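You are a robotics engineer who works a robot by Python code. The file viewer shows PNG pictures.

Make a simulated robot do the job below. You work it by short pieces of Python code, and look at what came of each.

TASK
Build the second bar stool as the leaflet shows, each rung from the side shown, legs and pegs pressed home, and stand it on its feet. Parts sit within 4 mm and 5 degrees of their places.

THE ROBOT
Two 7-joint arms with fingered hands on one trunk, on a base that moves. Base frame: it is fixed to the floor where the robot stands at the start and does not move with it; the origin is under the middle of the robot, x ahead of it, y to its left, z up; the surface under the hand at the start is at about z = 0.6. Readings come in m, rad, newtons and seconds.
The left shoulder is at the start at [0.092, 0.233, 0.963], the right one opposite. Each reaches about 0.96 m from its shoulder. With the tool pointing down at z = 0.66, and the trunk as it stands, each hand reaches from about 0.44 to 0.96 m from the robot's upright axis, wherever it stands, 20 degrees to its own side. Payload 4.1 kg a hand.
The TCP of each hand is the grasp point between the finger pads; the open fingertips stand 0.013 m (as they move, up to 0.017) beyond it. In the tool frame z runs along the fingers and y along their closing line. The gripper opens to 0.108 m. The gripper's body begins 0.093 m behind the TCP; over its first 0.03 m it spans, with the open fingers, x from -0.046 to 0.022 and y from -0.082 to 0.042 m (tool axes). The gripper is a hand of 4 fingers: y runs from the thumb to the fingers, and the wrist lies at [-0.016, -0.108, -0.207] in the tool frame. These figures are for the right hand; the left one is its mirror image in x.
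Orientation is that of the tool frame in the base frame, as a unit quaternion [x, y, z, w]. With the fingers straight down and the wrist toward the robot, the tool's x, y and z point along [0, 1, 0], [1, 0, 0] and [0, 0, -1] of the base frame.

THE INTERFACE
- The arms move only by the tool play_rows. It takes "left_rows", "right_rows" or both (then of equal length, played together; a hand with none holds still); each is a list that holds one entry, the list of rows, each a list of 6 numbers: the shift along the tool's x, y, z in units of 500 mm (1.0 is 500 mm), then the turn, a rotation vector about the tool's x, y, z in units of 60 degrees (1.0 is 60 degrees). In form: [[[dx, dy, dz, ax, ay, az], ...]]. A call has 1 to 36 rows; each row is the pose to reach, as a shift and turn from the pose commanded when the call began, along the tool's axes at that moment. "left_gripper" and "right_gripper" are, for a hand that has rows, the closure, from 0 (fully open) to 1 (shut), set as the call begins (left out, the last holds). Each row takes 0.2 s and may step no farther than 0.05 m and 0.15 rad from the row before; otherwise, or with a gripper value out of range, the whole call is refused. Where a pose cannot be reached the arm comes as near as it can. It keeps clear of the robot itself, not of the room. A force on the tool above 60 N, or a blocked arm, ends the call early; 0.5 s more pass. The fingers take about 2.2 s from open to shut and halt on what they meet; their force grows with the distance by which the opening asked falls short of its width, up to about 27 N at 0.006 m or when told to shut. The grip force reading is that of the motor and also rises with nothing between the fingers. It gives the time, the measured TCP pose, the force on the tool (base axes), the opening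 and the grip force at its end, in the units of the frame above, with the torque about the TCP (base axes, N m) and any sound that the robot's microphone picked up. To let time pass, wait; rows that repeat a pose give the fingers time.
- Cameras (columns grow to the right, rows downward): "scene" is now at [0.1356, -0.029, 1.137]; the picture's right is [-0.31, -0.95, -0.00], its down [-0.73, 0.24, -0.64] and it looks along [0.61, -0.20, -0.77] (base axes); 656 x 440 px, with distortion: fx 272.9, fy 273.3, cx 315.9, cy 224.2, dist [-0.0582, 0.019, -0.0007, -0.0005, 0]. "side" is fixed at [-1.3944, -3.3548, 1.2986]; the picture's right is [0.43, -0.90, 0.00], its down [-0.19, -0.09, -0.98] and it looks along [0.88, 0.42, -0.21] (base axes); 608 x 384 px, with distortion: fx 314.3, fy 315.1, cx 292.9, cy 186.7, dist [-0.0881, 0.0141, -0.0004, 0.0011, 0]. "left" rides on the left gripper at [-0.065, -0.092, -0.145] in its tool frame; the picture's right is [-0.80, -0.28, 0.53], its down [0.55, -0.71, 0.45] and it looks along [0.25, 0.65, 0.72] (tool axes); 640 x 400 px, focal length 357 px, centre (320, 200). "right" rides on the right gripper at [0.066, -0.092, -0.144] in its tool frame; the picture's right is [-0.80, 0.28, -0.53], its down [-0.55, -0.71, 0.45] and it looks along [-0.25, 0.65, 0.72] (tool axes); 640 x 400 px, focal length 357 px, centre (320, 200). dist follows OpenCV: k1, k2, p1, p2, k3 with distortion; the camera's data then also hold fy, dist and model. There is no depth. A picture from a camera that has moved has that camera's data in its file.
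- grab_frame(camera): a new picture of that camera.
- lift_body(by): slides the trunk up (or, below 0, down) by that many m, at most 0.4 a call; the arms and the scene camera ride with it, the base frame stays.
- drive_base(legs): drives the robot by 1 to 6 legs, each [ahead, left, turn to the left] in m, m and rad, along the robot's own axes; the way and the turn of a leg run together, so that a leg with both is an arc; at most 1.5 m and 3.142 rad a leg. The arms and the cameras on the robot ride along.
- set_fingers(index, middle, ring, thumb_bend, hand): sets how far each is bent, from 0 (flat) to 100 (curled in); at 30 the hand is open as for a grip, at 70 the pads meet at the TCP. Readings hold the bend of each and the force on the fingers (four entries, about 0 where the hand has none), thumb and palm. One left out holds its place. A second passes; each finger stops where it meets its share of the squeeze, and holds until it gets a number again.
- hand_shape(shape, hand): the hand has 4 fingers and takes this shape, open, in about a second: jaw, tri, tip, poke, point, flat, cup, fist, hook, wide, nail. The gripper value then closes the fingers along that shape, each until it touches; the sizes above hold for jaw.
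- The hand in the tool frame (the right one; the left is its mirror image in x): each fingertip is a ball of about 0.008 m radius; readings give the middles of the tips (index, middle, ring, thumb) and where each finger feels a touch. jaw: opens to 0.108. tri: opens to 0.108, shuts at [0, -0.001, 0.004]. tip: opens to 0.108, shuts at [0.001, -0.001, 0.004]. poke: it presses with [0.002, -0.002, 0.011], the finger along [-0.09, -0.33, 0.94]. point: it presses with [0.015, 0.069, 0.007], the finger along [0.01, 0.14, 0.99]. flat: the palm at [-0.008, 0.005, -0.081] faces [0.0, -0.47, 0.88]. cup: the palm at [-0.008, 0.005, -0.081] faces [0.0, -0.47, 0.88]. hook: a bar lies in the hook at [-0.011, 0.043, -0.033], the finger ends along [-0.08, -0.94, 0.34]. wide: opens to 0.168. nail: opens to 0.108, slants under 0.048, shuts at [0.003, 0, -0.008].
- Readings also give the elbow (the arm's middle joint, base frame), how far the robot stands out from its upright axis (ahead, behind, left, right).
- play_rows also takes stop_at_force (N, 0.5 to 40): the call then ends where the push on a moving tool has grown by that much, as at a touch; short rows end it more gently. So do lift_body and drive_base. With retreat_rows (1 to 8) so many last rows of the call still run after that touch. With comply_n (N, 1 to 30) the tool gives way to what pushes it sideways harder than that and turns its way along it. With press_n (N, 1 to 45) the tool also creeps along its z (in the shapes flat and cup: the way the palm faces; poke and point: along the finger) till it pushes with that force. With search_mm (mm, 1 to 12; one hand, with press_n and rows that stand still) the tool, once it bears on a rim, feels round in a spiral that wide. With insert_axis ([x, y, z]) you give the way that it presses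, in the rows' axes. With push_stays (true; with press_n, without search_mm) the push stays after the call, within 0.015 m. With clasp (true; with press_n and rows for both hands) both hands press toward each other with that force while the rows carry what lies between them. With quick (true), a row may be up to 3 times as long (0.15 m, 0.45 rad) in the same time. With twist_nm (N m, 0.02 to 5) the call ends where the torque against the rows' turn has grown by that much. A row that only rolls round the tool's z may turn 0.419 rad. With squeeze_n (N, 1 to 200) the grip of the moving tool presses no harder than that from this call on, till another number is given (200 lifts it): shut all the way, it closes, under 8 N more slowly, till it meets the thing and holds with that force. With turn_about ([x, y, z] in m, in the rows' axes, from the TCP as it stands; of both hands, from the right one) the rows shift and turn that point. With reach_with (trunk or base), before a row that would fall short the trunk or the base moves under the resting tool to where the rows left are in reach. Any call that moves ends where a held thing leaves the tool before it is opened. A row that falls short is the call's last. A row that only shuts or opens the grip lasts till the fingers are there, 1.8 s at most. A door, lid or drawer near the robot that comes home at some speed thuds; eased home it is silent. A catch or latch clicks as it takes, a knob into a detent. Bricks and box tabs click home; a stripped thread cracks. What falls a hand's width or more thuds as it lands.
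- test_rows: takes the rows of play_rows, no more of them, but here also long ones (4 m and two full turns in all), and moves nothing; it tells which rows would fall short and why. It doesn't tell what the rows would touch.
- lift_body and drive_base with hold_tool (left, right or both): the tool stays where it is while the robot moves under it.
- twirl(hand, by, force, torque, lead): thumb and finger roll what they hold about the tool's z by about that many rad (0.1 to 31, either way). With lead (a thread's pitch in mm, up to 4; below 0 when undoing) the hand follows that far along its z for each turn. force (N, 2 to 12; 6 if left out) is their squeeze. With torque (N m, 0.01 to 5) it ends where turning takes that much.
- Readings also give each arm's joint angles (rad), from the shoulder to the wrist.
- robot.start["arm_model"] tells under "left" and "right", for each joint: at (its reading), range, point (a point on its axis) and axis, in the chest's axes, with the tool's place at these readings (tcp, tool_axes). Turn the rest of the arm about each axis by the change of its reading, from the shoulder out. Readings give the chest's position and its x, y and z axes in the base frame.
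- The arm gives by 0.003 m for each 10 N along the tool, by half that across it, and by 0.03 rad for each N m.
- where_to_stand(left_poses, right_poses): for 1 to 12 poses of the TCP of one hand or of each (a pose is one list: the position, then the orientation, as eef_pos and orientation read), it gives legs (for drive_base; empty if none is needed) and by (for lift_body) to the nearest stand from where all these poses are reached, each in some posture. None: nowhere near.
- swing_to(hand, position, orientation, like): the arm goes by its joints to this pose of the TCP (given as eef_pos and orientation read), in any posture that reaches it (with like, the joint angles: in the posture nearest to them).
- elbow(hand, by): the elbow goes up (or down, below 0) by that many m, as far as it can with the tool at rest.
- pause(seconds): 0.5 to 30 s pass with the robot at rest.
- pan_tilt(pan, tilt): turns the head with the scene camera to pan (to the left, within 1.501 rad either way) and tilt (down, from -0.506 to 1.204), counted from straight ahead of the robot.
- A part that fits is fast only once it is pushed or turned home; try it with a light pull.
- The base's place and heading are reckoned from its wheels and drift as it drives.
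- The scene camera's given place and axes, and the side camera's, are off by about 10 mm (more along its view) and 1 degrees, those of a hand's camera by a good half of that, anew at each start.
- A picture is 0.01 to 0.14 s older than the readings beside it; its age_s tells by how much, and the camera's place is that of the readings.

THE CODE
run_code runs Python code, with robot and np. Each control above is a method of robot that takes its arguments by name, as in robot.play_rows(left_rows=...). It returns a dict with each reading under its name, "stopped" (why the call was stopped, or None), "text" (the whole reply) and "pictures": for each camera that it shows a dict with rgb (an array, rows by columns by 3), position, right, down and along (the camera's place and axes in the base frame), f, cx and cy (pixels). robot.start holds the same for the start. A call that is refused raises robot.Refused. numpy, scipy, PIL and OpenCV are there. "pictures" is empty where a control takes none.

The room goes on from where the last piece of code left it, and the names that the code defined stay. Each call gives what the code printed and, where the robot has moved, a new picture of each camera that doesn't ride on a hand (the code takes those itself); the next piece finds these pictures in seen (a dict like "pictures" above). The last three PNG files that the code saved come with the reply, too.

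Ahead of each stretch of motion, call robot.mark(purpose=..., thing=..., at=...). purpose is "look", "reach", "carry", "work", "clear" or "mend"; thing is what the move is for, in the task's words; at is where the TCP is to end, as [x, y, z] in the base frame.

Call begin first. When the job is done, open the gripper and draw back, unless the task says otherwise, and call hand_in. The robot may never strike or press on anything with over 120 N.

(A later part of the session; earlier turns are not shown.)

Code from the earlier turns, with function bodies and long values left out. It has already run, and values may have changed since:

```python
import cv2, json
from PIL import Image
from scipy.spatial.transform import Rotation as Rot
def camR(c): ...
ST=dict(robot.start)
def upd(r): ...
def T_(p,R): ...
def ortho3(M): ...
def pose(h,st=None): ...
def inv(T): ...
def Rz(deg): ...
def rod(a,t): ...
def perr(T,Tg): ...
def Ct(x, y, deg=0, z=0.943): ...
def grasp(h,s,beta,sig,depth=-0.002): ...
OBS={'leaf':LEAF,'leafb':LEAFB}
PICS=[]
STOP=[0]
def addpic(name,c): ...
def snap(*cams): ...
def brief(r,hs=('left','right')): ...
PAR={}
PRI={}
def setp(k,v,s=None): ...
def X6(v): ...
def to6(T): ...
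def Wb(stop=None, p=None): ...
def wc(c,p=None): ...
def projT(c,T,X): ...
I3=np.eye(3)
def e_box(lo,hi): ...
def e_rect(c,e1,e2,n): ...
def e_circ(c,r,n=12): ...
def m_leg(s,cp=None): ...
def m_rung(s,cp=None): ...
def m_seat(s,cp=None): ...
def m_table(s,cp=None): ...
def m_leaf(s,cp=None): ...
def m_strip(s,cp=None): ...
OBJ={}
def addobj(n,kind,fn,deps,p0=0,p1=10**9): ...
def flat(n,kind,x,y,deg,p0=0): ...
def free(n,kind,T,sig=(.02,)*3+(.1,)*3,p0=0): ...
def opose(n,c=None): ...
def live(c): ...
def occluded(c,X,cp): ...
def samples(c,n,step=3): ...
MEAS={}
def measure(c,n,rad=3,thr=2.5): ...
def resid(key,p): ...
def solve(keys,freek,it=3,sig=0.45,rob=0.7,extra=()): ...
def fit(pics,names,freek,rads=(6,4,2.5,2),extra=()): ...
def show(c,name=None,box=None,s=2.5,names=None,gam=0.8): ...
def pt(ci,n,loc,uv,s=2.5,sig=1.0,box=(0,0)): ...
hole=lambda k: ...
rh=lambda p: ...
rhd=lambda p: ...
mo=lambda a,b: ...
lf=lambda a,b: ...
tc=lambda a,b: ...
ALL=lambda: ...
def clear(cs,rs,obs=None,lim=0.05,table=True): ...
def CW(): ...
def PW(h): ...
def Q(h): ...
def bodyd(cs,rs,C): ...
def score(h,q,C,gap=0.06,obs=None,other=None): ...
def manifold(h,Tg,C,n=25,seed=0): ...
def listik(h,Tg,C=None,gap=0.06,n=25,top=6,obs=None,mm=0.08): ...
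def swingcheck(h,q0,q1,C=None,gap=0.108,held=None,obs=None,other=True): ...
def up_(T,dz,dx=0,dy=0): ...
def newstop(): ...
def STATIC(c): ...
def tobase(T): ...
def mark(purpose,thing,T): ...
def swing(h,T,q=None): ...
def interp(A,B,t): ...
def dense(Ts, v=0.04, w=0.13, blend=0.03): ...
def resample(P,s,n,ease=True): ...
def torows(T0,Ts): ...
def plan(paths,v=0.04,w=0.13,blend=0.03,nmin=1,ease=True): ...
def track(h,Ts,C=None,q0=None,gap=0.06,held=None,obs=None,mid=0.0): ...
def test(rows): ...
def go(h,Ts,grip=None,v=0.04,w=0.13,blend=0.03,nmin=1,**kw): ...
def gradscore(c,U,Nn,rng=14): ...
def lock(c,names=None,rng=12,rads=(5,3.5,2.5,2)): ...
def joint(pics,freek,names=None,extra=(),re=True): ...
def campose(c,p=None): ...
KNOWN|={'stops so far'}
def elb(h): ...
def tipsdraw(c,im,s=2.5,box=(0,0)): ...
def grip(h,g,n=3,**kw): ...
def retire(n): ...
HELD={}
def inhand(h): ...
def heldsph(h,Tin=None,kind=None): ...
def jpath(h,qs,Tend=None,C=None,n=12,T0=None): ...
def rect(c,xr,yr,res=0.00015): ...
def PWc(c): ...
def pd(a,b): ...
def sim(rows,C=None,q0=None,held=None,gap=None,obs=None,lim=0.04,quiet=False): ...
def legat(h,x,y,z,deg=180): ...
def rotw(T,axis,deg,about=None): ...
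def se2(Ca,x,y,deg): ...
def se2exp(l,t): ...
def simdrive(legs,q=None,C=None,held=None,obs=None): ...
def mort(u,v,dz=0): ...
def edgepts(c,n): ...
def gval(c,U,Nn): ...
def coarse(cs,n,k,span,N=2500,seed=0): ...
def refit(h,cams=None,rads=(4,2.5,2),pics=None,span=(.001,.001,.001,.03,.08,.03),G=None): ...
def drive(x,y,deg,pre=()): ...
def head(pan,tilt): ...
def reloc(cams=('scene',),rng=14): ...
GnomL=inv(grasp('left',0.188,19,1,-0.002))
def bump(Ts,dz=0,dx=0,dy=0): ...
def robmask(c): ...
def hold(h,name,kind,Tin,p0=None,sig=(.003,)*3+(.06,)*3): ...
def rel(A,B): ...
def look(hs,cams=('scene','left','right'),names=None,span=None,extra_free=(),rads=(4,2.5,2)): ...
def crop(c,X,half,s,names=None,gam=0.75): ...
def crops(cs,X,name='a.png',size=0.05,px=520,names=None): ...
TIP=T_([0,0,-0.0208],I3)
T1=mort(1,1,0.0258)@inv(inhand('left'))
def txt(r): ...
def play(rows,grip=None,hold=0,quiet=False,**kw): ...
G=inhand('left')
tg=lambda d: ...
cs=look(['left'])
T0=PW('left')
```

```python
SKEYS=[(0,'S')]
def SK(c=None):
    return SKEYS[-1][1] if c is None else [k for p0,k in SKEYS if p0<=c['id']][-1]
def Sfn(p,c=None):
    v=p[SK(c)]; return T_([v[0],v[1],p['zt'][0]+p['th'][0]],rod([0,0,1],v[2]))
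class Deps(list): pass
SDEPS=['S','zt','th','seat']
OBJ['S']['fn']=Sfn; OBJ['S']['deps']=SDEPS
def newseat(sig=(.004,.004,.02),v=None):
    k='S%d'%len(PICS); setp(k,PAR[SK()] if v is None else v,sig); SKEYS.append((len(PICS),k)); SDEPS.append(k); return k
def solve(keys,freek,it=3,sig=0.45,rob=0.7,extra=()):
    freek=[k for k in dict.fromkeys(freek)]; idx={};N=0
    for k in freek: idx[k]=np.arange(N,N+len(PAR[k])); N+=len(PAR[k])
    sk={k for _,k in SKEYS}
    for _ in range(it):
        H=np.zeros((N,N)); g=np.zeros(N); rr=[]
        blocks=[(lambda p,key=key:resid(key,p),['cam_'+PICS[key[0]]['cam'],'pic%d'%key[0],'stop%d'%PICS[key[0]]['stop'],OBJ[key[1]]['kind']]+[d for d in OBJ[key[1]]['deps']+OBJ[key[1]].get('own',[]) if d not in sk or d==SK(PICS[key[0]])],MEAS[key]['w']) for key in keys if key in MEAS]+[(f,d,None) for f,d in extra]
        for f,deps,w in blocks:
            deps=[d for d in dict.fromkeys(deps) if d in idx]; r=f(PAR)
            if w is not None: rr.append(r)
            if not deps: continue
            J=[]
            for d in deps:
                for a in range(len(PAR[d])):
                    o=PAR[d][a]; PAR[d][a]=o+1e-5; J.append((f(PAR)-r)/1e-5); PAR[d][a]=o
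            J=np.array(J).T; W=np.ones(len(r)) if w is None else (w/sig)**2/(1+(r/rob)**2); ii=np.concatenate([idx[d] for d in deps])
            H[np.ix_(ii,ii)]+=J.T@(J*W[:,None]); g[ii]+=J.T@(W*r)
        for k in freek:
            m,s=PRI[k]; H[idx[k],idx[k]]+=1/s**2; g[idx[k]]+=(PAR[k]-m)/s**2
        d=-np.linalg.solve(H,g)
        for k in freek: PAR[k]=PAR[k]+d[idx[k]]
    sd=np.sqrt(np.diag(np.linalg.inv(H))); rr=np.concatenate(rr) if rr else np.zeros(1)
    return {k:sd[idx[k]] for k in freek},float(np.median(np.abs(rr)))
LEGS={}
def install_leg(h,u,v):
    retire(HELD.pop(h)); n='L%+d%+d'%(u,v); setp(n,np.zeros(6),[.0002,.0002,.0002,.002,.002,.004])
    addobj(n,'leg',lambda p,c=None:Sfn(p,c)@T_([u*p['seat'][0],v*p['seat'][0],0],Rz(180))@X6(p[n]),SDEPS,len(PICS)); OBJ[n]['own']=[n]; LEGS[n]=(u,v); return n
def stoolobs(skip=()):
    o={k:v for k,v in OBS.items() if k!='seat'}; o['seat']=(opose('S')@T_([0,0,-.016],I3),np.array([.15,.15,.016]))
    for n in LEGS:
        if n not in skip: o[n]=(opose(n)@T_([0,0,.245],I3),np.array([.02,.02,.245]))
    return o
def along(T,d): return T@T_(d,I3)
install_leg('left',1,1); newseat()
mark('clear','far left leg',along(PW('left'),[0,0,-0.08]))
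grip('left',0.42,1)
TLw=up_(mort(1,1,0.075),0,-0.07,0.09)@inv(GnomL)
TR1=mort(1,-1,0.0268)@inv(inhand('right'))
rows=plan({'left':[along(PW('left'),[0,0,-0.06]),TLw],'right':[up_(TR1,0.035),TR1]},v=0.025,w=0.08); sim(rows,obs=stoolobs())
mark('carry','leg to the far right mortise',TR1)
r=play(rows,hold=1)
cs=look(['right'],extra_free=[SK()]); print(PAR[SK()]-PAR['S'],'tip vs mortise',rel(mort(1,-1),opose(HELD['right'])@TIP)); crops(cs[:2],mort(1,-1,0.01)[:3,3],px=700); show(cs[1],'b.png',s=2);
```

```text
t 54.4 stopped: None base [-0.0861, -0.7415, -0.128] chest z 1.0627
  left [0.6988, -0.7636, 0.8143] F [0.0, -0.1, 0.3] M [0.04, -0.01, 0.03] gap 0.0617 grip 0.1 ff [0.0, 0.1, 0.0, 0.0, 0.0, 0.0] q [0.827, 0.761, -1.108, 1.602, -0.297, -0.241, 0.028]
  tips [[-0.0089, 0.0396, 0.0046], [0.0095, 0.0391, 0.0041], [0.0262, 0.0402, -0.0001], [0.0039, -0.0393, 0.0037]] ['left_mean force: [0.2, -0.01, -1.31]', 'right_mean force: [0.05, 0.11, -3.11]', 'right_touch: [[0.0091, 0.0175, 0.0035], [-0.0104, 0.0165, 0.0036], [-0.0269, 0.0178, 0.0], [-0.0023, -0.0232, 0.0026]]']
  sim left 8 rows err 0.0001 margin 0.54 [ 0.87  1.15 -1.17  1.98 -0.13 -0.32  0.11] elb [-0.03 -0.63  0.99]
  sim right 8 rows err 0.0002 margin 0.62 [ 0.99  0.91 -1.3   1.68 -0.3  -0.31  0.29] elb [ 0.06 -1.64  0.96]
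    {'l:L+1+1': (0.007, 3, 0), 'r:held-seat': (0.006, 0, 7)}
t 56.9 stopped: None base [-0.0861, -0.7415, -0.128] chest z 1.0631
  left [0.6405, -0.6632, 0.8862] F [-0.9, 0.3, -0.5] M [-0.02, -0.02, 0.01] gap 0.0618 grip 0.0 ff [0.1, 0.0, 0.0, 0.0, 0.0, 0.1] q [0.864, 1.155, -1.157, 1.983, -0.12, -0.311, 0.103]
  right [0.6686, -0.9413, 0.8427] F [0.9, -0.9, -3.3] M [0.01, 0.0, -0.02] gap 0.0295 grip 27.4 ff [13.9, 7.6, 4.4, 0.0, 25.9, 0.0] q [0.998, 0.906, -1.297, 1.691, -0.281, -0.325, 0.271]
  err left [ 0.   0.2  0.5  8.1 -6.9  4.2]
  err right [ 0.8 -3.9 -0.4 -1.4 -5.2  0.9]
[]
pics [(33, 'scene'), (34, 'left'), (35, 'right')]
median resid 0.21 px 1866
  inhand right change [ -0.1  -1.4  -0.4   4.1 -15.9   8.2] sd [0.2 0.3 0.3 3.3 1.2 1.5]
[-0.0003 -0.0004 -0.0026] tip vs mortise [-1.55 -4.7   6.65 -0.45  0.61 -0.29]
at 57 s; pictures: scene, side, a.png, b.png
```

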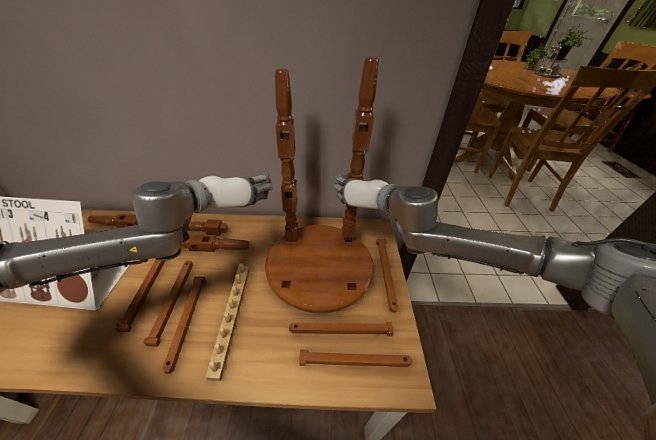

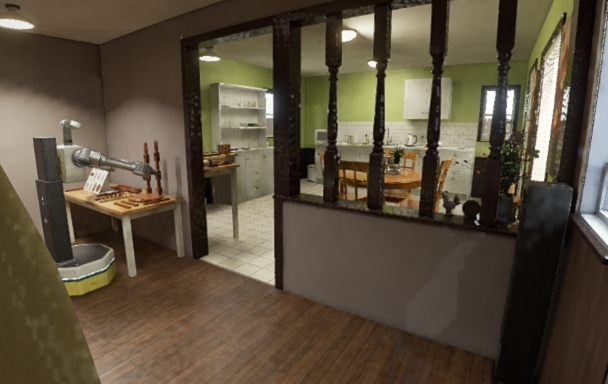

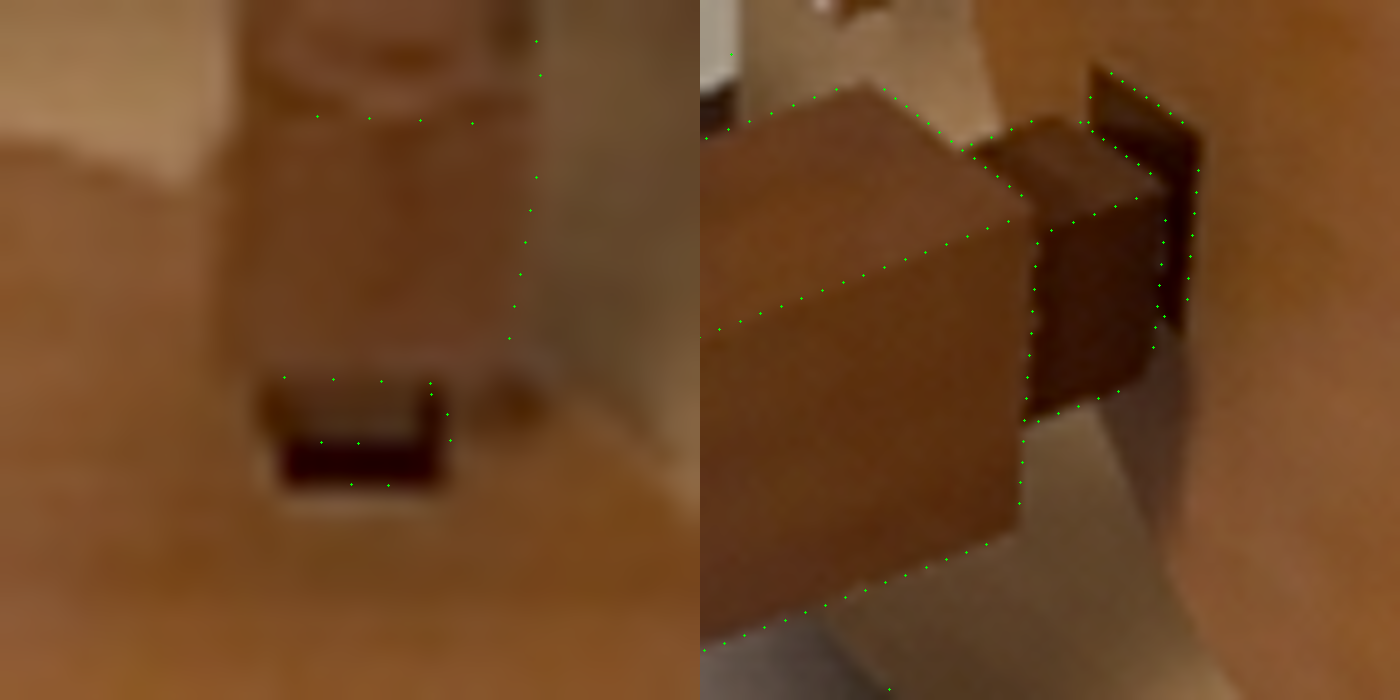

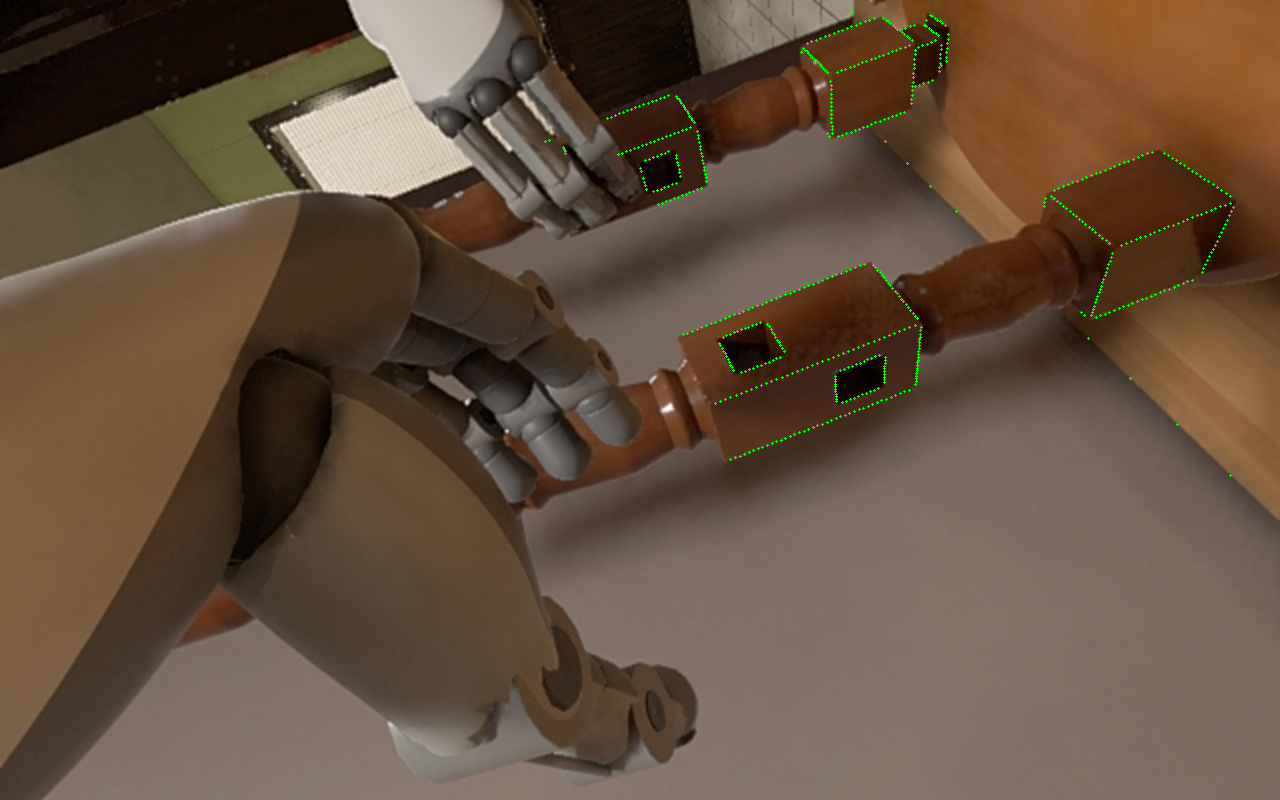

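```python
G=inhand('right'); tg=lambda d:mort(1,-1,d)@inv(G)
r=play({'right':[interp(PW('right'),tg(0.0235),.6),tg(0.0235),tg(0.0235)]})
cs=look(['right'],extra_free=[SK()]); print(PAR[SK()]-PAR['S'],'tip vs mortise',rel(mort(1,-1),opose(HELD['right'])@TIP)); crops(cs[:2],mort(1,-1,0.01)[:3,3],px=700)
```

```text
t 58.0 stopped: None base [-0.0861, -0.7415, -0.128] chest z 1.0631
  right [0.6699, -0.9474, 0.8386] F [0.2, 0.1, -3.1] M [0.04, 0.02, -0.03] gap 0.0295 grip 27.0 ff [14.0, 8.0, 3.5, 0.1, 25.6, 0.0] q [0.998, 0.911, -1.304, 1.682, -0.276, -0.307, 0.265]
  err right [-1.6  2.7  0.2  4.3  6.  -1.5]
[]
pics [(36, 'scene'), (37, 'left'), (38, 'right')]
median resid 0.21 px 1687
  inhand right change [  0.9   0.9   1.1 -31.1   7.5 -13.5] sd [0.2 0.3 0.4 5.3 1.6 2.7]
[-0.0004 -0.0002 -0.0001] tip vs mortise [-1.92  3.52  1.32  0.37 -0.1   1.88]
at 58 s; pictures: scene, side, a.png
```

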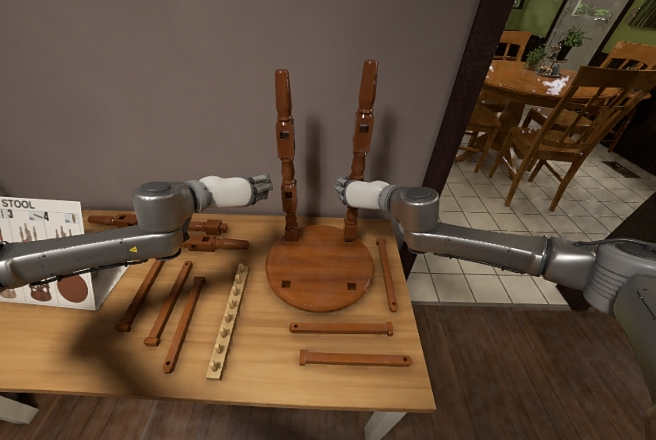

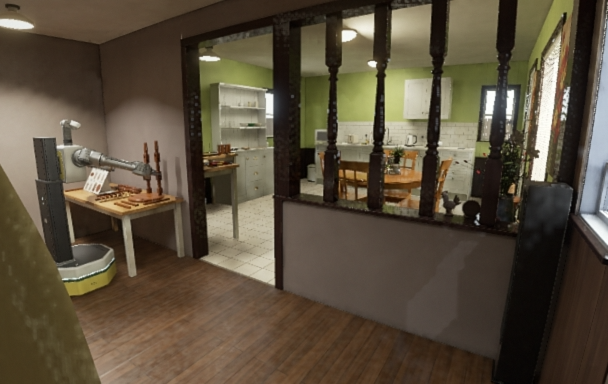

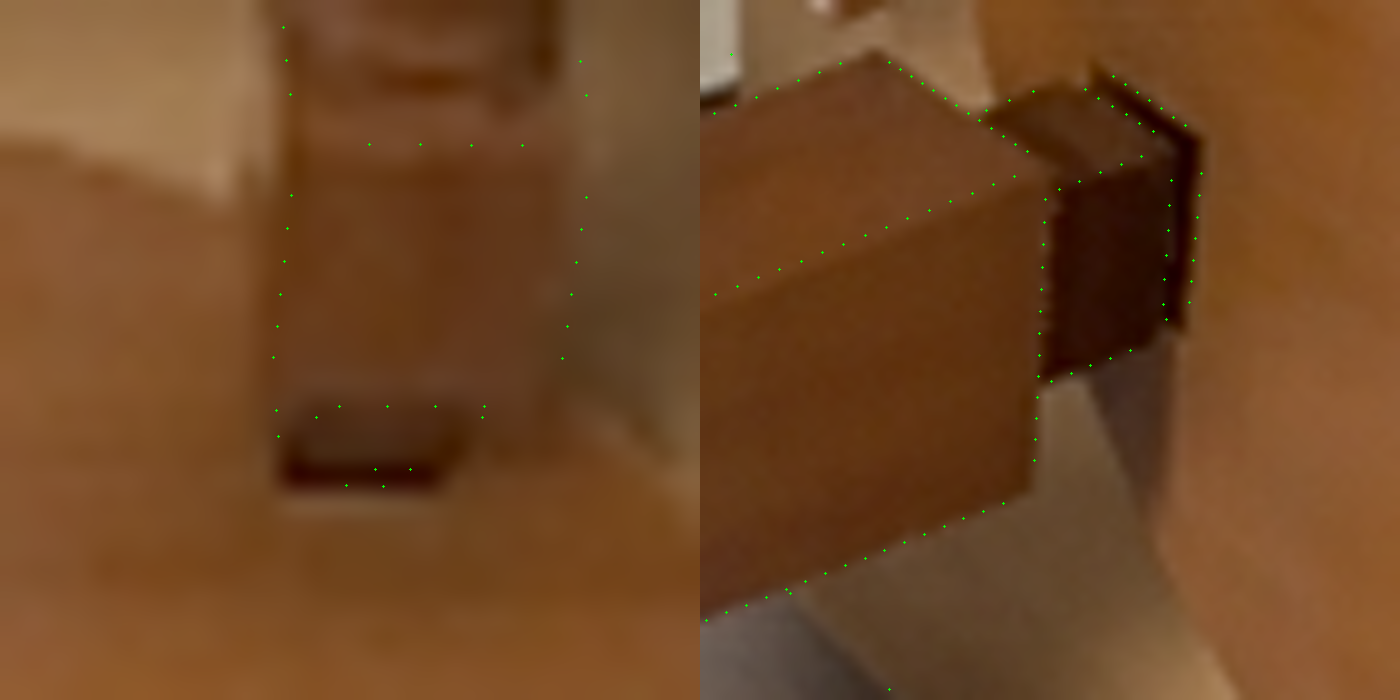

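```python
for h in('left','right'):
    Ms=[inv(pose(h,c['st']))@c['T0'] for c in PICS if c['cam']==h]
    for c,M in zip([c for c in PICS if c['cam']==h],Ms): print(c['id'],h,rel(Ms[0],M),c.get('age_s'),(PAR['pic%d'%c['id']]*1000).round(1))
c=snap('right'); print(rel(PICS[38]['T0'],T_(c['position'],camR(c).T)))
r=robot.grab_frame(camera='right'); print(r['text'],r['taken'])
```

```text
1 left [-0. -0. -0. -0. -0.  0.] 0.125 [ 0.1 -0.4  1.1  0.6 -0.7  0.7]
4 left [1.71 0.81 2.87 0.1  0.06 0.08] 0.102 [ 0.4  0.8 -0.4 -0.1 -0.4 -1. ]
7 left [ 3.81  0.24  1.62 -0.   -0.05  0.08] 0.115 [-0.1  0.1  0.  -0.4 -1.3  0.3]
10 left [ 3.16  1.62  0.31 -0.06 -0.17 -0.09] 0.124 [-1.1 -0.5  0.3  0.6 -0.1  2.1]
12 left [-0.29  1.43  1.85  0.16  0.11 -0.05] 0.123 [ 0.5  0.3 -0.1 -0.9  1.7  1.2]
14 left [0.96 1.42 0.44 0.08 0.06 0.09] 0.102 [-0.2 -0.9  0.2  0.7 -0.5 -0.6]
16 left [ 1.84  0.77  2.38  0.09 -0.01  0.22] 0.123 [-0.1  0.2 -1.2 -0.3  0.9 -0.9]
17 left [ 1.32  0.27  1.66 -0.02  0.01  0.07] 0.106 [-0.1 -0.   0.1  0.4 -0.5 -0.7]
21 left [-0.2   1.02  2.54 -0.06 -0.    0.22] 0.123 [ 0.2  0.2 -0.2 -0.8  0.7 -0.9]
25 left [ 2.26  2.72  0.26  0.13 -0.02  0.08] 0.114 [ 0.2 -0.2 -0.1  0.6  0.3 -0.5]
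28 left [ 2.33  0.47  0.16  0.07  0.03 -0.  ] 0.106 [-0.   1.1 -0.2 -1.4 -0.6  0.8]
31 left [ 1.69 -0.74  2.58  0.11 -0.    0.09] 0.127 [ 0.6  0.7  0.2 -1.1 -0.2 -2.2]
34 left [ 1.82  0.27 -0.26  0.01  0.18  0.05] 0.103 [ 0.7  0.1  0.1 -1.5 -1.5 -0.5]
37 left [ 2.07  0.44 -0.35  0.06  0.09 -0.01] 0.098 [ 0.7 -0.1 -0.  -2.7 -0.7 -1.6]
2 right [-0.  0.  0.  0. -0. -0.] 0.101 [-0.7  0.3  0.5 -1.4 -0.6  0.1]
5 right [-0.31  0.47  1.57 -0.15 -0.12  0.05] 0.111 [-0.  -0.5 -0.2  0.7 -0.1 -0.2]
8 right [ 0.6  -1.97  0.83 -0.22 -0.05  0.02] 0.125 [ 0.1  0.4 -0.7  1.8 -2.   0.1]
18 right [-1.9  -1.29  1.63 -0.18 -0.09 -0.07] 0.106 [ 0.5  0.2 -0.7 -1.6 -0.  -0.4]
19 right [-0.91  0.14  0.24 -0.1  -0.15  0.05] 0.111 [ 0.2 -0.  -0.3 -0.5  0.5 -0.6]
20 right [-0.71  0.13  0.19 -0.09 -0.19  0.18] 0.102 [ 0.1 -0.2  0.2 -0.   0.7 -1.3]
22 right [-0.84  0.23 -0.21 -0.32 -0.21  0.03] 0.099 [ 0.1 -0.8  0.6  1.6  1.7  1.9]
26 right [-0.09 -0.99  0.51 -0.07 -0.14  0.08] 0.124 [ 0.   0.6  0.6 -1.1 -0.2  0.6]
29 right [-0.11 -0.94  0.59 -0.06 -0.14  0.08] 0.116 [-0.1  0.4  0.7 -0.9  0.2  0.6]
32 right [-0.09 -0.99  0.51 -0.06 -0.14  0.09] 0.103 [-1.4  0.5  1.5 -0.8  1.1  2.5]
35 right [-1.24 -0.21 -0.98 -0.05 -0.03 -0.17] 0.112 [-0.7  0.3  1.4 -1.9 -1.4  0.2]
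38 right [-1.17 -3.31 -0.59 -0.12 -0.12  0.06] 0.107 [-0.8 -0.5  1.9 -3.2  1.2  2. ]
pics [(39, 'right')]
[ 0. -0.  0.  0.  0.  0.]
taken
at 58 s; pictures: none, as the robot has not moved
```

```python
MN={}
for h in('left','right'):
    Ms=[inv(pose(h,c['st']))@c['T0'] for c in PICS if c['cam']==h and 'T0' in c]
    MN[h]=T_(np.mean([M[:3,3] for M in Ms],0),ortho3(np.mean([M[:3,:3] for M in Ms],0))); print(MN[h])
def PWc(c,p=None):
    p=p or PAR; h=c['cam']; return campose(c,p)@inv(MN[h]@X6(p['cam_'+h]))
EST={}   # h -> ('pic',c) or ('T',T), with the reading it belongs to
def PW(h):
    e=EST.get(h)
    if e and e[2]==STOP[0] and np.linalg.norm(np.array(ST[h+'_eef_pos'])-e[3][:3,3])<0.0008 and np.linalg.norm(perr(pose(h),e[3])[3:])<0.005:
        return PWc(e[1]) if e[0]=='pic' else e[1].copy()
    return Wb()@pose(h)
def addpic(name,c):
    c=dict(c); c['cam']=name; c['stop']=STOP[0]; c['st']={k:v for k,v in ST.items() if k not in('text','arm_model','pictures')}; c['id']=len(PICS); PICS.append(c); campose(c)
    if name in MN:
        # start from the mean of the two noisy readings
        D=inv(c['T0'])@pose(name)@MN[name]; k='pic%d'%c['id']; v=to6(D)*0.35; PAR[k]=v.copy(); PRI[k]=(v.copy(),np.array([.0006]*3+[.0015]*3))
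        EST[name]=('pic',c,STOP[0],pose(name))
    return c
GH={}
def hold(h,name,kind,Tin,p0=None,sig=(.002,)*3+(.04,)*3,own=None):
    k='h_'+name; setp(k,np.zeros(6),sig); Tin=Tin.copy()
    def fn(p,c=None):
        G=X6(p[k])@Tin
        if c is None: return PW(h)@G
        if c['cam']==h: return PWc(c,p)@G
        if own is not None and c['st'][h+'_eef_pos']==own['st'][h+'_eef_pos']: return PWc(own,p)@G
        return Wb(c['stop'],p)@pose(h,c['st'])@G
    addobj(k,kind,fn,[k]+(['pic%d'%own['id'],'cam_'+h] if own else []),len(PICS) if p0 is None else p0); HELD[h]=k; GH[k]=Tin; return k
def inhand(h): k=HELD[h]; return X6(PAR[k])@GH[k]
def look(hs=(),cams=('scene','left','right'),names=None,span=None,extra_free=(),rads=(3,2,2),pics=None,G=None,sig=(.002,)*3+(.04,)*3):
    cs=pics or snap(*cams); cs=cs if isinstance(cs,list) else [cs]; p0=cs[0]['id']; ks=[]
    for h in list(HELD):
        old=(G or {}).get(h); old=inhand(h) if old is None else old; n=HELD[h]; OBJ[n]['p1']=p0
        own=[c for c in cs if c['cam']==h]; k=hold(h,n[2:].split('.')[0]+'.%d'%p0,OBJ[n]['kind'],old,p0=p0,own=own[0] if own else None,sig=sig); ks.append(k)
        if own:
            if span is not None and h in hs: coarse(own,k,k,span,1500)
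            for rad in (4,2.5): measure(own[0],k,rad); solve([(own[0]['id'],k)],[k],2,rob=rad/3)
    sd=fit(cs,names,ks+list(extra_free),rads)
    for h in hs: print('  inhand',h,'change',(PAR[HELD[h]]*1000).round(1),'sd',(sd[HELD[h]]*1000).round(1))
    print('  pic d',[(PAR['pic%d'%c['id']]*1000).round(1) for c in cs])
    return cs
def play(rows,grip=None,hold=0,quiet=False,**kw):
    rows={h:list(Ts)+[Ts[-1]]*hold for h,Ts in rows.items()}; n=len(next(iter(rows.values()))); k=-(-n//36); T0={h:PW(h) for h in rows}
    for j in range(k):
        a,b=j*n//k,(j+1)*n//k; args={h+'_rows':[torows(T0[h] if j==0 else Ts[a-1],Ts[a:b])] for h,Ts in rows.items()}
        if grip and j==0: args.update({h+'_gripper':float(g) for h,g in grip.items()})
        r=upd(robot.play_rows(**args,**kw)); r.pop('pictures',None)
        if r['stopped']: break
    errs={}
    for h in rows:
        EST.pop(h,None); errs[h]=e=perr(PW(h),rows[h][-1])
        if not r['stopped'] and 'press_n' not in kw and np.linalg.norm(e[:3])<0.005 and np.linalg.norm(e[3:])<0.02: EST[h]=('T',interp(rows[h][-1],PW(h),0.35),STOP[0],pose(h))
    if not quiet:
        brief(r,tuple(rows))
        for h in rows: print('  err',h,(errs[h]*1000).round(1))
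        txt(r)
    return r
kprev='h_N.33'; Gp=inv(PWc(PICS[35]))@opose(kprev,PICS[35])
cs=PICS[36:39]
for c in cs: PAR['pic%d'%c['id']][:]=0
EST['right']=('pic',PICS[38],STOP[0],pose('right'))
cs=look(['right'],pics=cs,G={'right':Gp},extra_free=[SK()]); print(PAR[SK()]-PAR['S'],'tip vs mortise',rel(mort(1,-1),opose(HELD['right'])@TIP)); crops(cs[:2],mort(1,-1,0.01)[:3,3],px=700); show(cs[2],'b.png',s=2);
```

```text
[[-0.7982  0.5487  0.2486 -0.0656]
 [-0.2832 -0.7061  0.649  -0.0919]
 [ 0.5316  0.4477  0.719  -0.1441]
 [ 0.      0.      0.      1.    ]]
[[-0.7975 -0.5495 -0.2491  0.0657]
 [ 0.2831 -0.7054  0.6498 -0.092 ]
 [-0.5327  0.4477  0.7181 -0.1442]
 [ 0.      0.      0.      1.    ]]
median resid 0.21 px 1876
  inhand right change [ 0.2  0.  -0.2 -2.6 -1.9 -4.6] sd [0.1 0.1 0.2 3.2 1.2 1.5]
  pic d [array([ 0.1,  0.2, -0.2, -0.5, -0.6,  0.6]), array([ 0.8,  0.1,  0.1, -1.2, -1.6, -0.4]), array([-0.3,  0.6,  1.5, -2.1, -0.5,  1.2])]
[-0.0004 -0.0004 -0.0026] tip vs mortise [-1.11  1.46  1.67  0.23  0.27  0.23]
at 58 s; pictures: a.png, b.png
```

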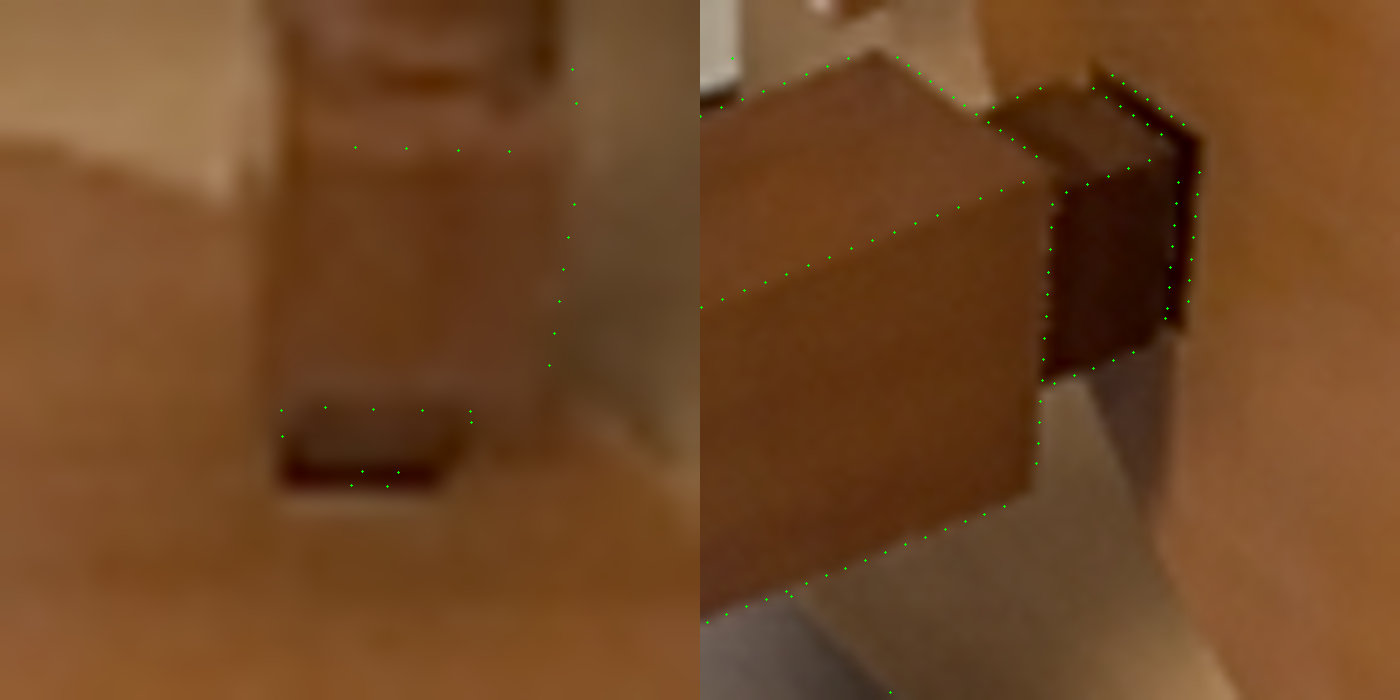

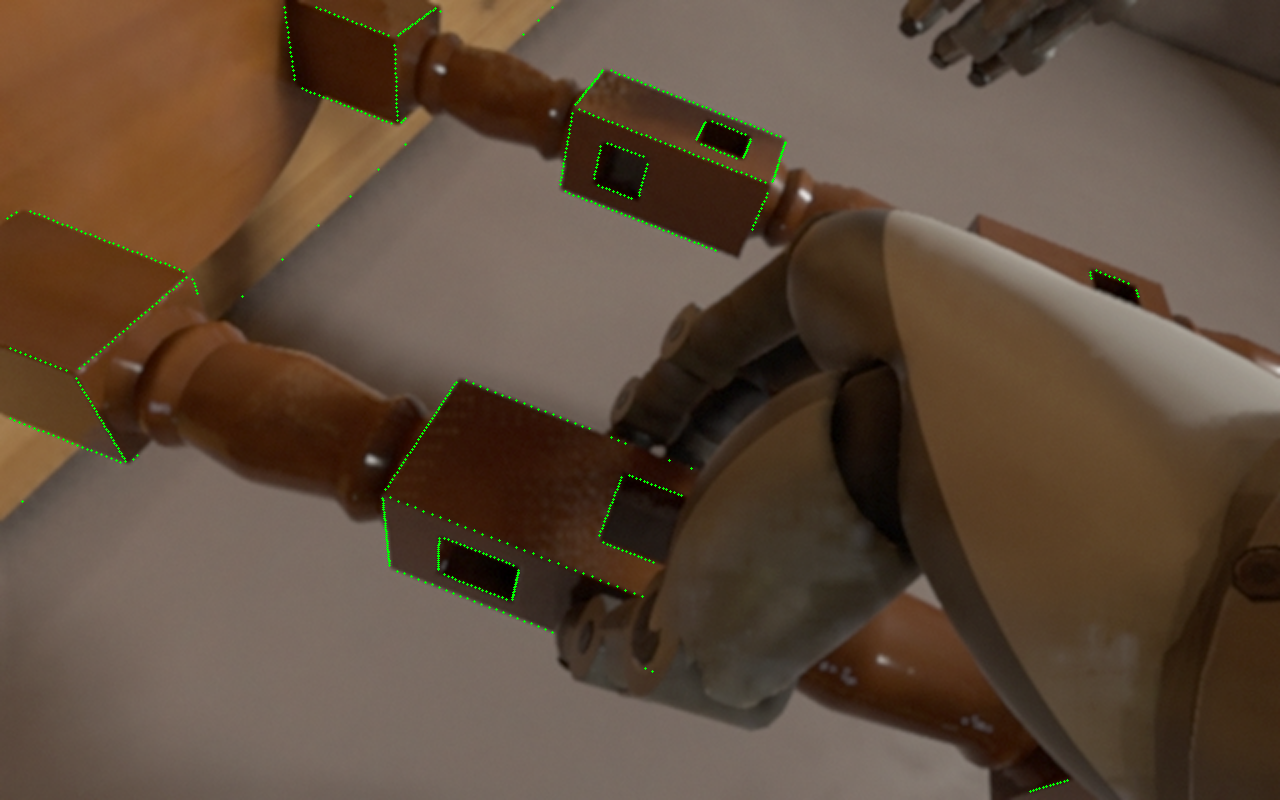

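```python
def pressleg(h,u,v,ds=(0.0218,0.020,0.017,0.013,0.009,0.005,0.001,-0.002,-0.004)):
    G=inhand(h); tg=lambda d:mort(u,v,d)@inv(G)
    mark('work','press the leg into the seat',tg(0))
    r=play({h:[tg(d) for d in ds]},stop_at_force=9); print('  shoulder',rel(mort(u,v),opose(HELD[h])))
    if 'snap' not in r['text']: return False
    T0=PW(h); mark('work','light pull on the leg',up_(T0,0.003))
    r=play({h:[up_(T0,d) for d in (0.001,0.002,0.003,0.004,0.005)]},stop_at_force=5); print('  rose',PW(h)[2,3]-T0[2,3]); return True
print(pressleg('right',1,-1))
```

```text
t 60.3 stopped: None base [-0.0861, -0.7415, -0.128] chest z 1.0629
  right [0.6693, -0.9475, 0.8155] F [0.3, 0.8, 4.9] M [0.04, 0.0, 0.0] gap 0.0303 grip 27.0 ff [14.2, 8.0, 3.5, 0.0, 25.4, 0.0] q [0.935, 0.876, -1.26, 1.642, -0.321, -0.283, 0.253]
  err right [ 0.1  1.9 -4.9  0.8  8.  -6.7]
[]
  shoulder [-1.4   2.    0.97  0.04  0.46  0.38]
False
at 60 s; pictures: scene, side
```

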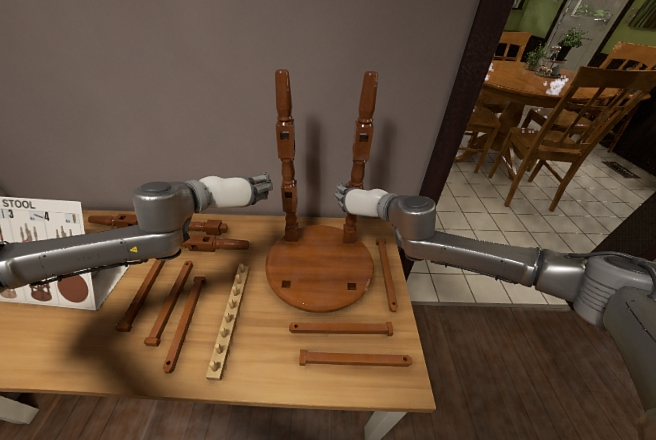

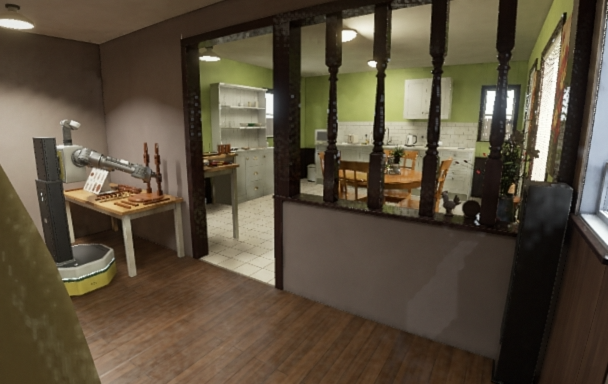

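```python
T0=PW('right'); r=play({'right':[up_(T0,-d) for d in (0.001,0.002,0.003,0.004,0.005)]},stop_at_force=10); print(PW('right')[2,3]-T0[2,3])
```

```text
t 61.8 stopped: None base [-0.0861, -0.7415, -0.128] chest z 1.0622
  right [0.6693, -0.9463, 0.815] F [2.0, 0.3, 11.8] M [-0.01, -0.04, 0.05] gap 0.0299 grip 27.0 ff [13.9, 7.9, 3.6, 0.1, 24.8, 0.1] q [0.93, 0.867, -1.255, 1.634, -0.326, -0.279, 0.25]
  err right [ 0.2 -1.2 -4.5  1.   1.7 -1.7]
['heard: snap']
-0.0034250000000000114
at 62 s; pictures: scene, side
```

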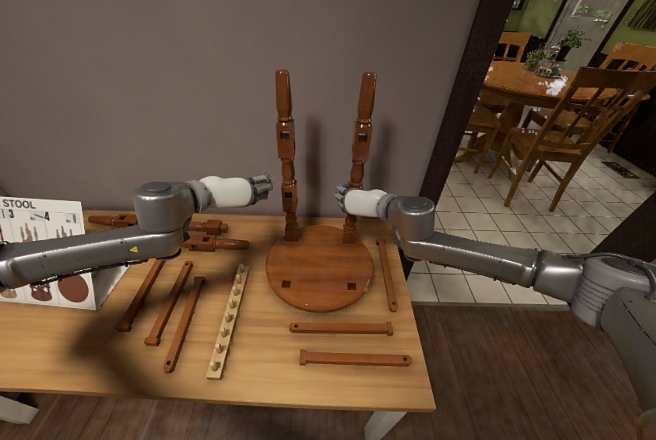

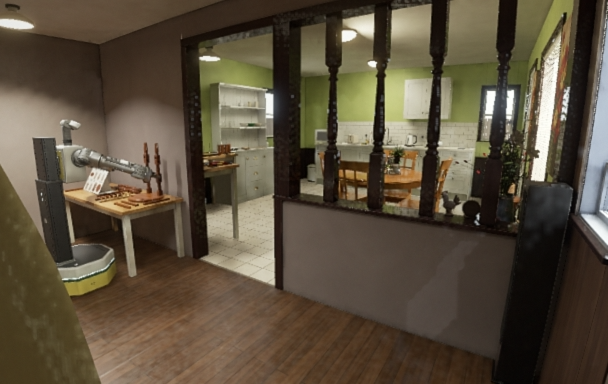

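```python
def pull(h,thing,F=-6.0,k=1500.):
    T0=PW(h); z0=ST[h+'_eef_pos'][2]; d=(ST[h+'_ft_force'][2]-F)/k; mark('work','light pull on the '+thing,up_(T0,0.002))
    r=play({h:[up_(T0,d*t) for t in (0.35,0.7,1,1)]}); print('  rose %.1f mm of %.1f'%((ST[h+'_eef_pos'][2]-z0)*1000,d*1000)); return r
pull('right','leg');
```

```text
t 63.1 stopped: None base [-0.0861, -0.7415, -0.128] chest z 1.0623
  right [0.6694, -0.9474, 0.8168] F [1.2, 5.4, -8.2] M [0.04, -0.03, 0.1] gap 0.0302 grip 27.1 ff [14.3, 9.4, 4.3, 0.0, 24.3, 0.1] q [0.948, 0.883, -1.272, 1.653, -0.305, -0.291, 0.255]
  err right [ -0.1   0.3   7.1  -1.7 -12.4   4. ]
[]
  rose 1.8 mm of 11.9
at 63 s; pictures: scene, side
```

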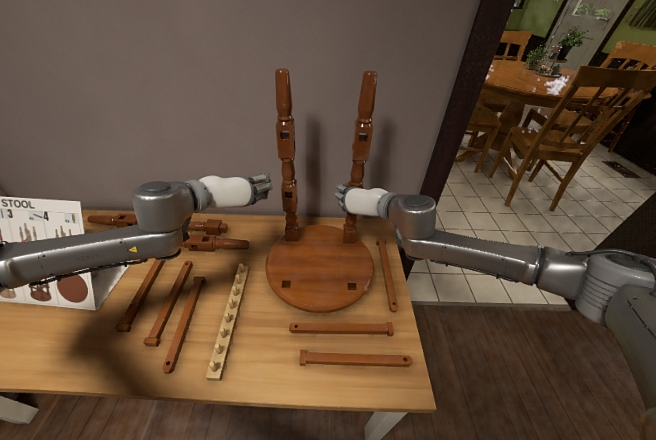

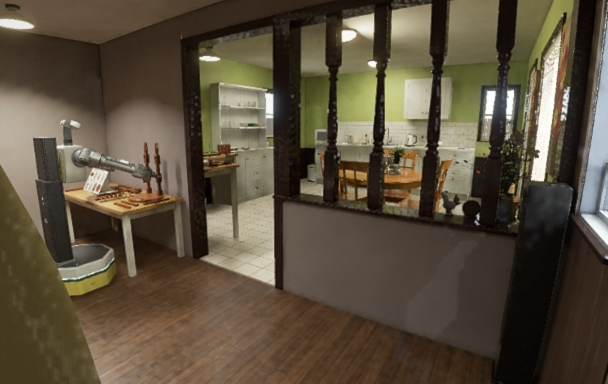

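```python
install_leg('right',1,-1); newseat()
mark('clear','far right leg',along(PW('right'),[0,0,-0.06]))
T0=PW('right'); r=play({'right':[up_(T0,-0.004)]*5},{'right':0.42})
cs=look(extra_free=[SK()]); print(PAR[SK()]-PAR['S'])
def lyingobs(o,skip=()):
    o=dict(o)
    for n in ('F1','F2'):
        if OBJ[n]['p1']>len(PICS) and n not in skip: o[n]=(opose(n)@T_([0,0,.235],I3),np.array([.02,.02,.255]))
    return o
TF1=opose('F1')@grasp('right',0.19,25,-1,0.0)
for st in((-0.22,-1.0,15),(-0.2,-1.0,0),(-0.2,-0.95,10)):
    C=Ct(*st,1.063); print(st)
    listik('right',TF1,C,0.058,n=14,top=3,obs=stoolobs())
    for b in(0,10): print(' F2',b); listik('left',opose('F2')@grasp('left',0.19,b,1,0.0),C,0.058,n=14,top=3,obs=stoolobs())
```

```text
t 64.5 stopped: None base [-0.0861, -0.7416, -0.128] chest z 1.0621
  right [0.67, -0.9481, 0.8152] F [0.2, -0.3, -0.1] M [0.0, -0.03, -0.02] gap 0.0613 grip 0.0 ff [0.1, 0.0, 0.0, 0.1, 0.0, 0.0] q [0.942, 0.878, -1.269, 1.646, -0.311, -0.293, 0.253]
  err right [-0.7  0.6 -2.4  0.6  4.5  5.5]
['left_mean force: [-0.18, 0.16, 0.02]', 'right_mean force: [-0.04, 1.09, -0.39]']
pics [(40, 'scene'), (41, 'left'), (42, 'right')]
median resid 0.21 px 1857
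  pic d [array([ 0. ,  0.2, -0.3, -0.5, -0.7,  0.7]), array([ 0.8,  0.6,  0.3, -0.2, -0.9,  0.5]), array([-1. ,  0.5,  0.7, -0.7,  1. ,  0.5])]
[-0.0001 -0.0004 -0.0037]
(-0.22, -1.0, 15)
   [ 0.8  -0.26 -0.67  0.85 -0.17 -0.96  1.47] m0.14 {'table': (0.028, 5), 'leaf': (0.035, 14)} elb [ 0.12 -1.    0.81]
   [ 1.1   0.   -1.    0.82 -2.78  0.91 -1.59] m0.09 {'table': (0.028, 5), 'leaf': (0.035, 14)} elb [ 0.22 -1.03  0.89]
 F2 0
   [ 0.81  0.41 -0.75  1.15  0.59 -0.95  0.41] m0.81 {'wall': (0.029, 5), 'table': (0.04, 0), 'leaf': (0.017, 28)} elb [ 0.06 -0.58  0.84]
   [ 0.79 -0.1   0.23  1.02  0.   -1.13 -0.25] m0.31 {'wall': (0.029, 5), 'table': (0.04, 0), 'leaf': (0.042, 33)} elb [ 0.08 -0.74  0.81]
   [ 0.88 -0.22  0.57  0.98 -0.2  -1.1  -0.43] m0.18 {'wall': (0.03, 5), 'table': (0.04, 1), 'leaf': (0.042, 33)} elb [ 0.1  -0.78  0.83]
 F2 10
   [ 0.77  0.06  0.05  1.02  0.35 -1.15 -0.12] m0.46 {'wall': (0.029, 5), 'table': (0.036, 5), 'leaf': (0.033, 33)} elb [ 0.07 -0.69  0.81]
   [ 0.83 -0.07  0.34  0.98  0.15 -1.17 -0.3 ] m0.33 {'wall': (0.029, 5), 'table': (0.036, 5), 'leaf': (0.033, 33)} elb [ 0.09 -0.73  0.82]
   [ 0.94 -0.17  0.69  0.93 -0.07 -1.17 -0.48] m0.23 {'wall': (0.029, 5), 'table': (0.036, 5), 'leaf': (0.033, 33)} elb [ 0.11 -0.76  0.85]
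(-0.2, -1.0, 0)
 F2 0
   [ 0.55  0.02  0.39  1.43  0.03 -1.32 -0.28] m0.42 {'wall': (0.029, 5), 'table': (0.04, 0), 'leaf': (0.042, 33)} elb [ 0.1  -0.76  0.75]
   [ 1.26  1.03 -1.83  1.23 -1.91  0.36 -2.32] m0.68 {'wall': (0.029, 5), 'table': (0.04, 5), 'leaf': (0.02, 29)} elb [ 0.18 -0.51  1.05]
   [ 0.74 -0.16  0.8   1.39 -0.19 -1.3  -0.58] m0.24 {'wall': (0.029, 5), 'table': (0.04, 5), 'leaf': (0.042, 33)} elb [ 0.14 -0.83  0.79]
 F2 10
   [ 0.46  0.3   0.11  1.45  0.44 -1.28  0.01] m0.70 {'wall': (0.029, 5), 'table': (0.036, 5), 'leaf': (0.027, 28)} elb [ 0.07 -0.66  0.75]
   [ 0.59  0.04  0.5   1.4   0.18 -1.38 -0.31] m0.44 {'wall': (0.029, 5), 'table': (0.036, 5), 'leaf': (0.033, 33)} elb [ 0.11 -0.75  0.76]
   [ 0.76 -0.1   0.86  1.36 -0.04 -1.4  -0.56] m0.30 {'wall': (0.029, 5), 'table': (0.036, 5), 'leaf': (0.033, 33)} elb [ 0.15 -0.81  0.79]
(-0.2, -0.95, 10)
   [ 1.21  0.07 -1.33  0.98 -2.6   0.9  -1.37] m0.27 {'table': (0.028, 5), 'leaf': (0.035, 14)} elb [ 0.25 -1.03  0.93]
   [ 1.07  0.05 -1.08  1.01 -2.77  0.97 -1.55] m0.09 {'table': (0.028, 5), 'leaf': (0.035, 14)} elb [ 0.23 -1.04  0.88]
   [ 0.68 -0.26 -0.71  1.04 -0.19 -1.03  1.37] m0.14 {'table': (0.028, 5), 'leaf': (0.035, 14)} elb [ 0.11 -0.99  0.78]
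 F2 0
   [ 1.44  0.68 -2.02  1.09 -1.77  0.33 -2.28] m0.54 {'wall': (0.029, 5), 'table': (0.04, 5), 'leaf': (0.024, 29)} elb [ 0.18 -0.51  1.06]
   [ 0.65 -0.15  0.24  1.27 -0.08 -1.23 -0.21] m0.26 {'wall': (0.029, 5), 'table': (0.04, 0), 'leaf': (0.042, 33)} elb [ 0.08 -0.73  0.77]
   [ 0.72 -0.26  0.46  1.25 -0.2  -1.21 -0.36] m0.15 {'wall': (0.029, 5), 'table': (0.04, 0), 'leaf': (0.042, 33)} elb [ 0.1  -0.77  0.79]
 F2 10
   [ 0.6   0.11 -0.05  1.31  0.33 -1.23  0.04] m0.51 {'wall': (0.029, 5), 'table': (0.036, 5), 'leaf': (0.022, 28)} elb [ 0.07 -0.65  0.77]
   [ 0.68 -0.13  0.35  1.26  0.08 -1.28 -0.25] m0.27 {'wall': (0.029, 5), 'table': (0.036, 5), 'leaf': (0.033, 33)} elb [ 0.09 -0.72  0.78]
   [ 0.75 -0.21  0.53  1.24 -0.03 -1.28 -0.37] m0.19 {'wall': (0.029, 5), 'table': (0.036, 5), 'leaf': (0.033, 33)} elb [ 0.11 -0.75  0.8 ]
at 65 s; pictures: scene, side
```

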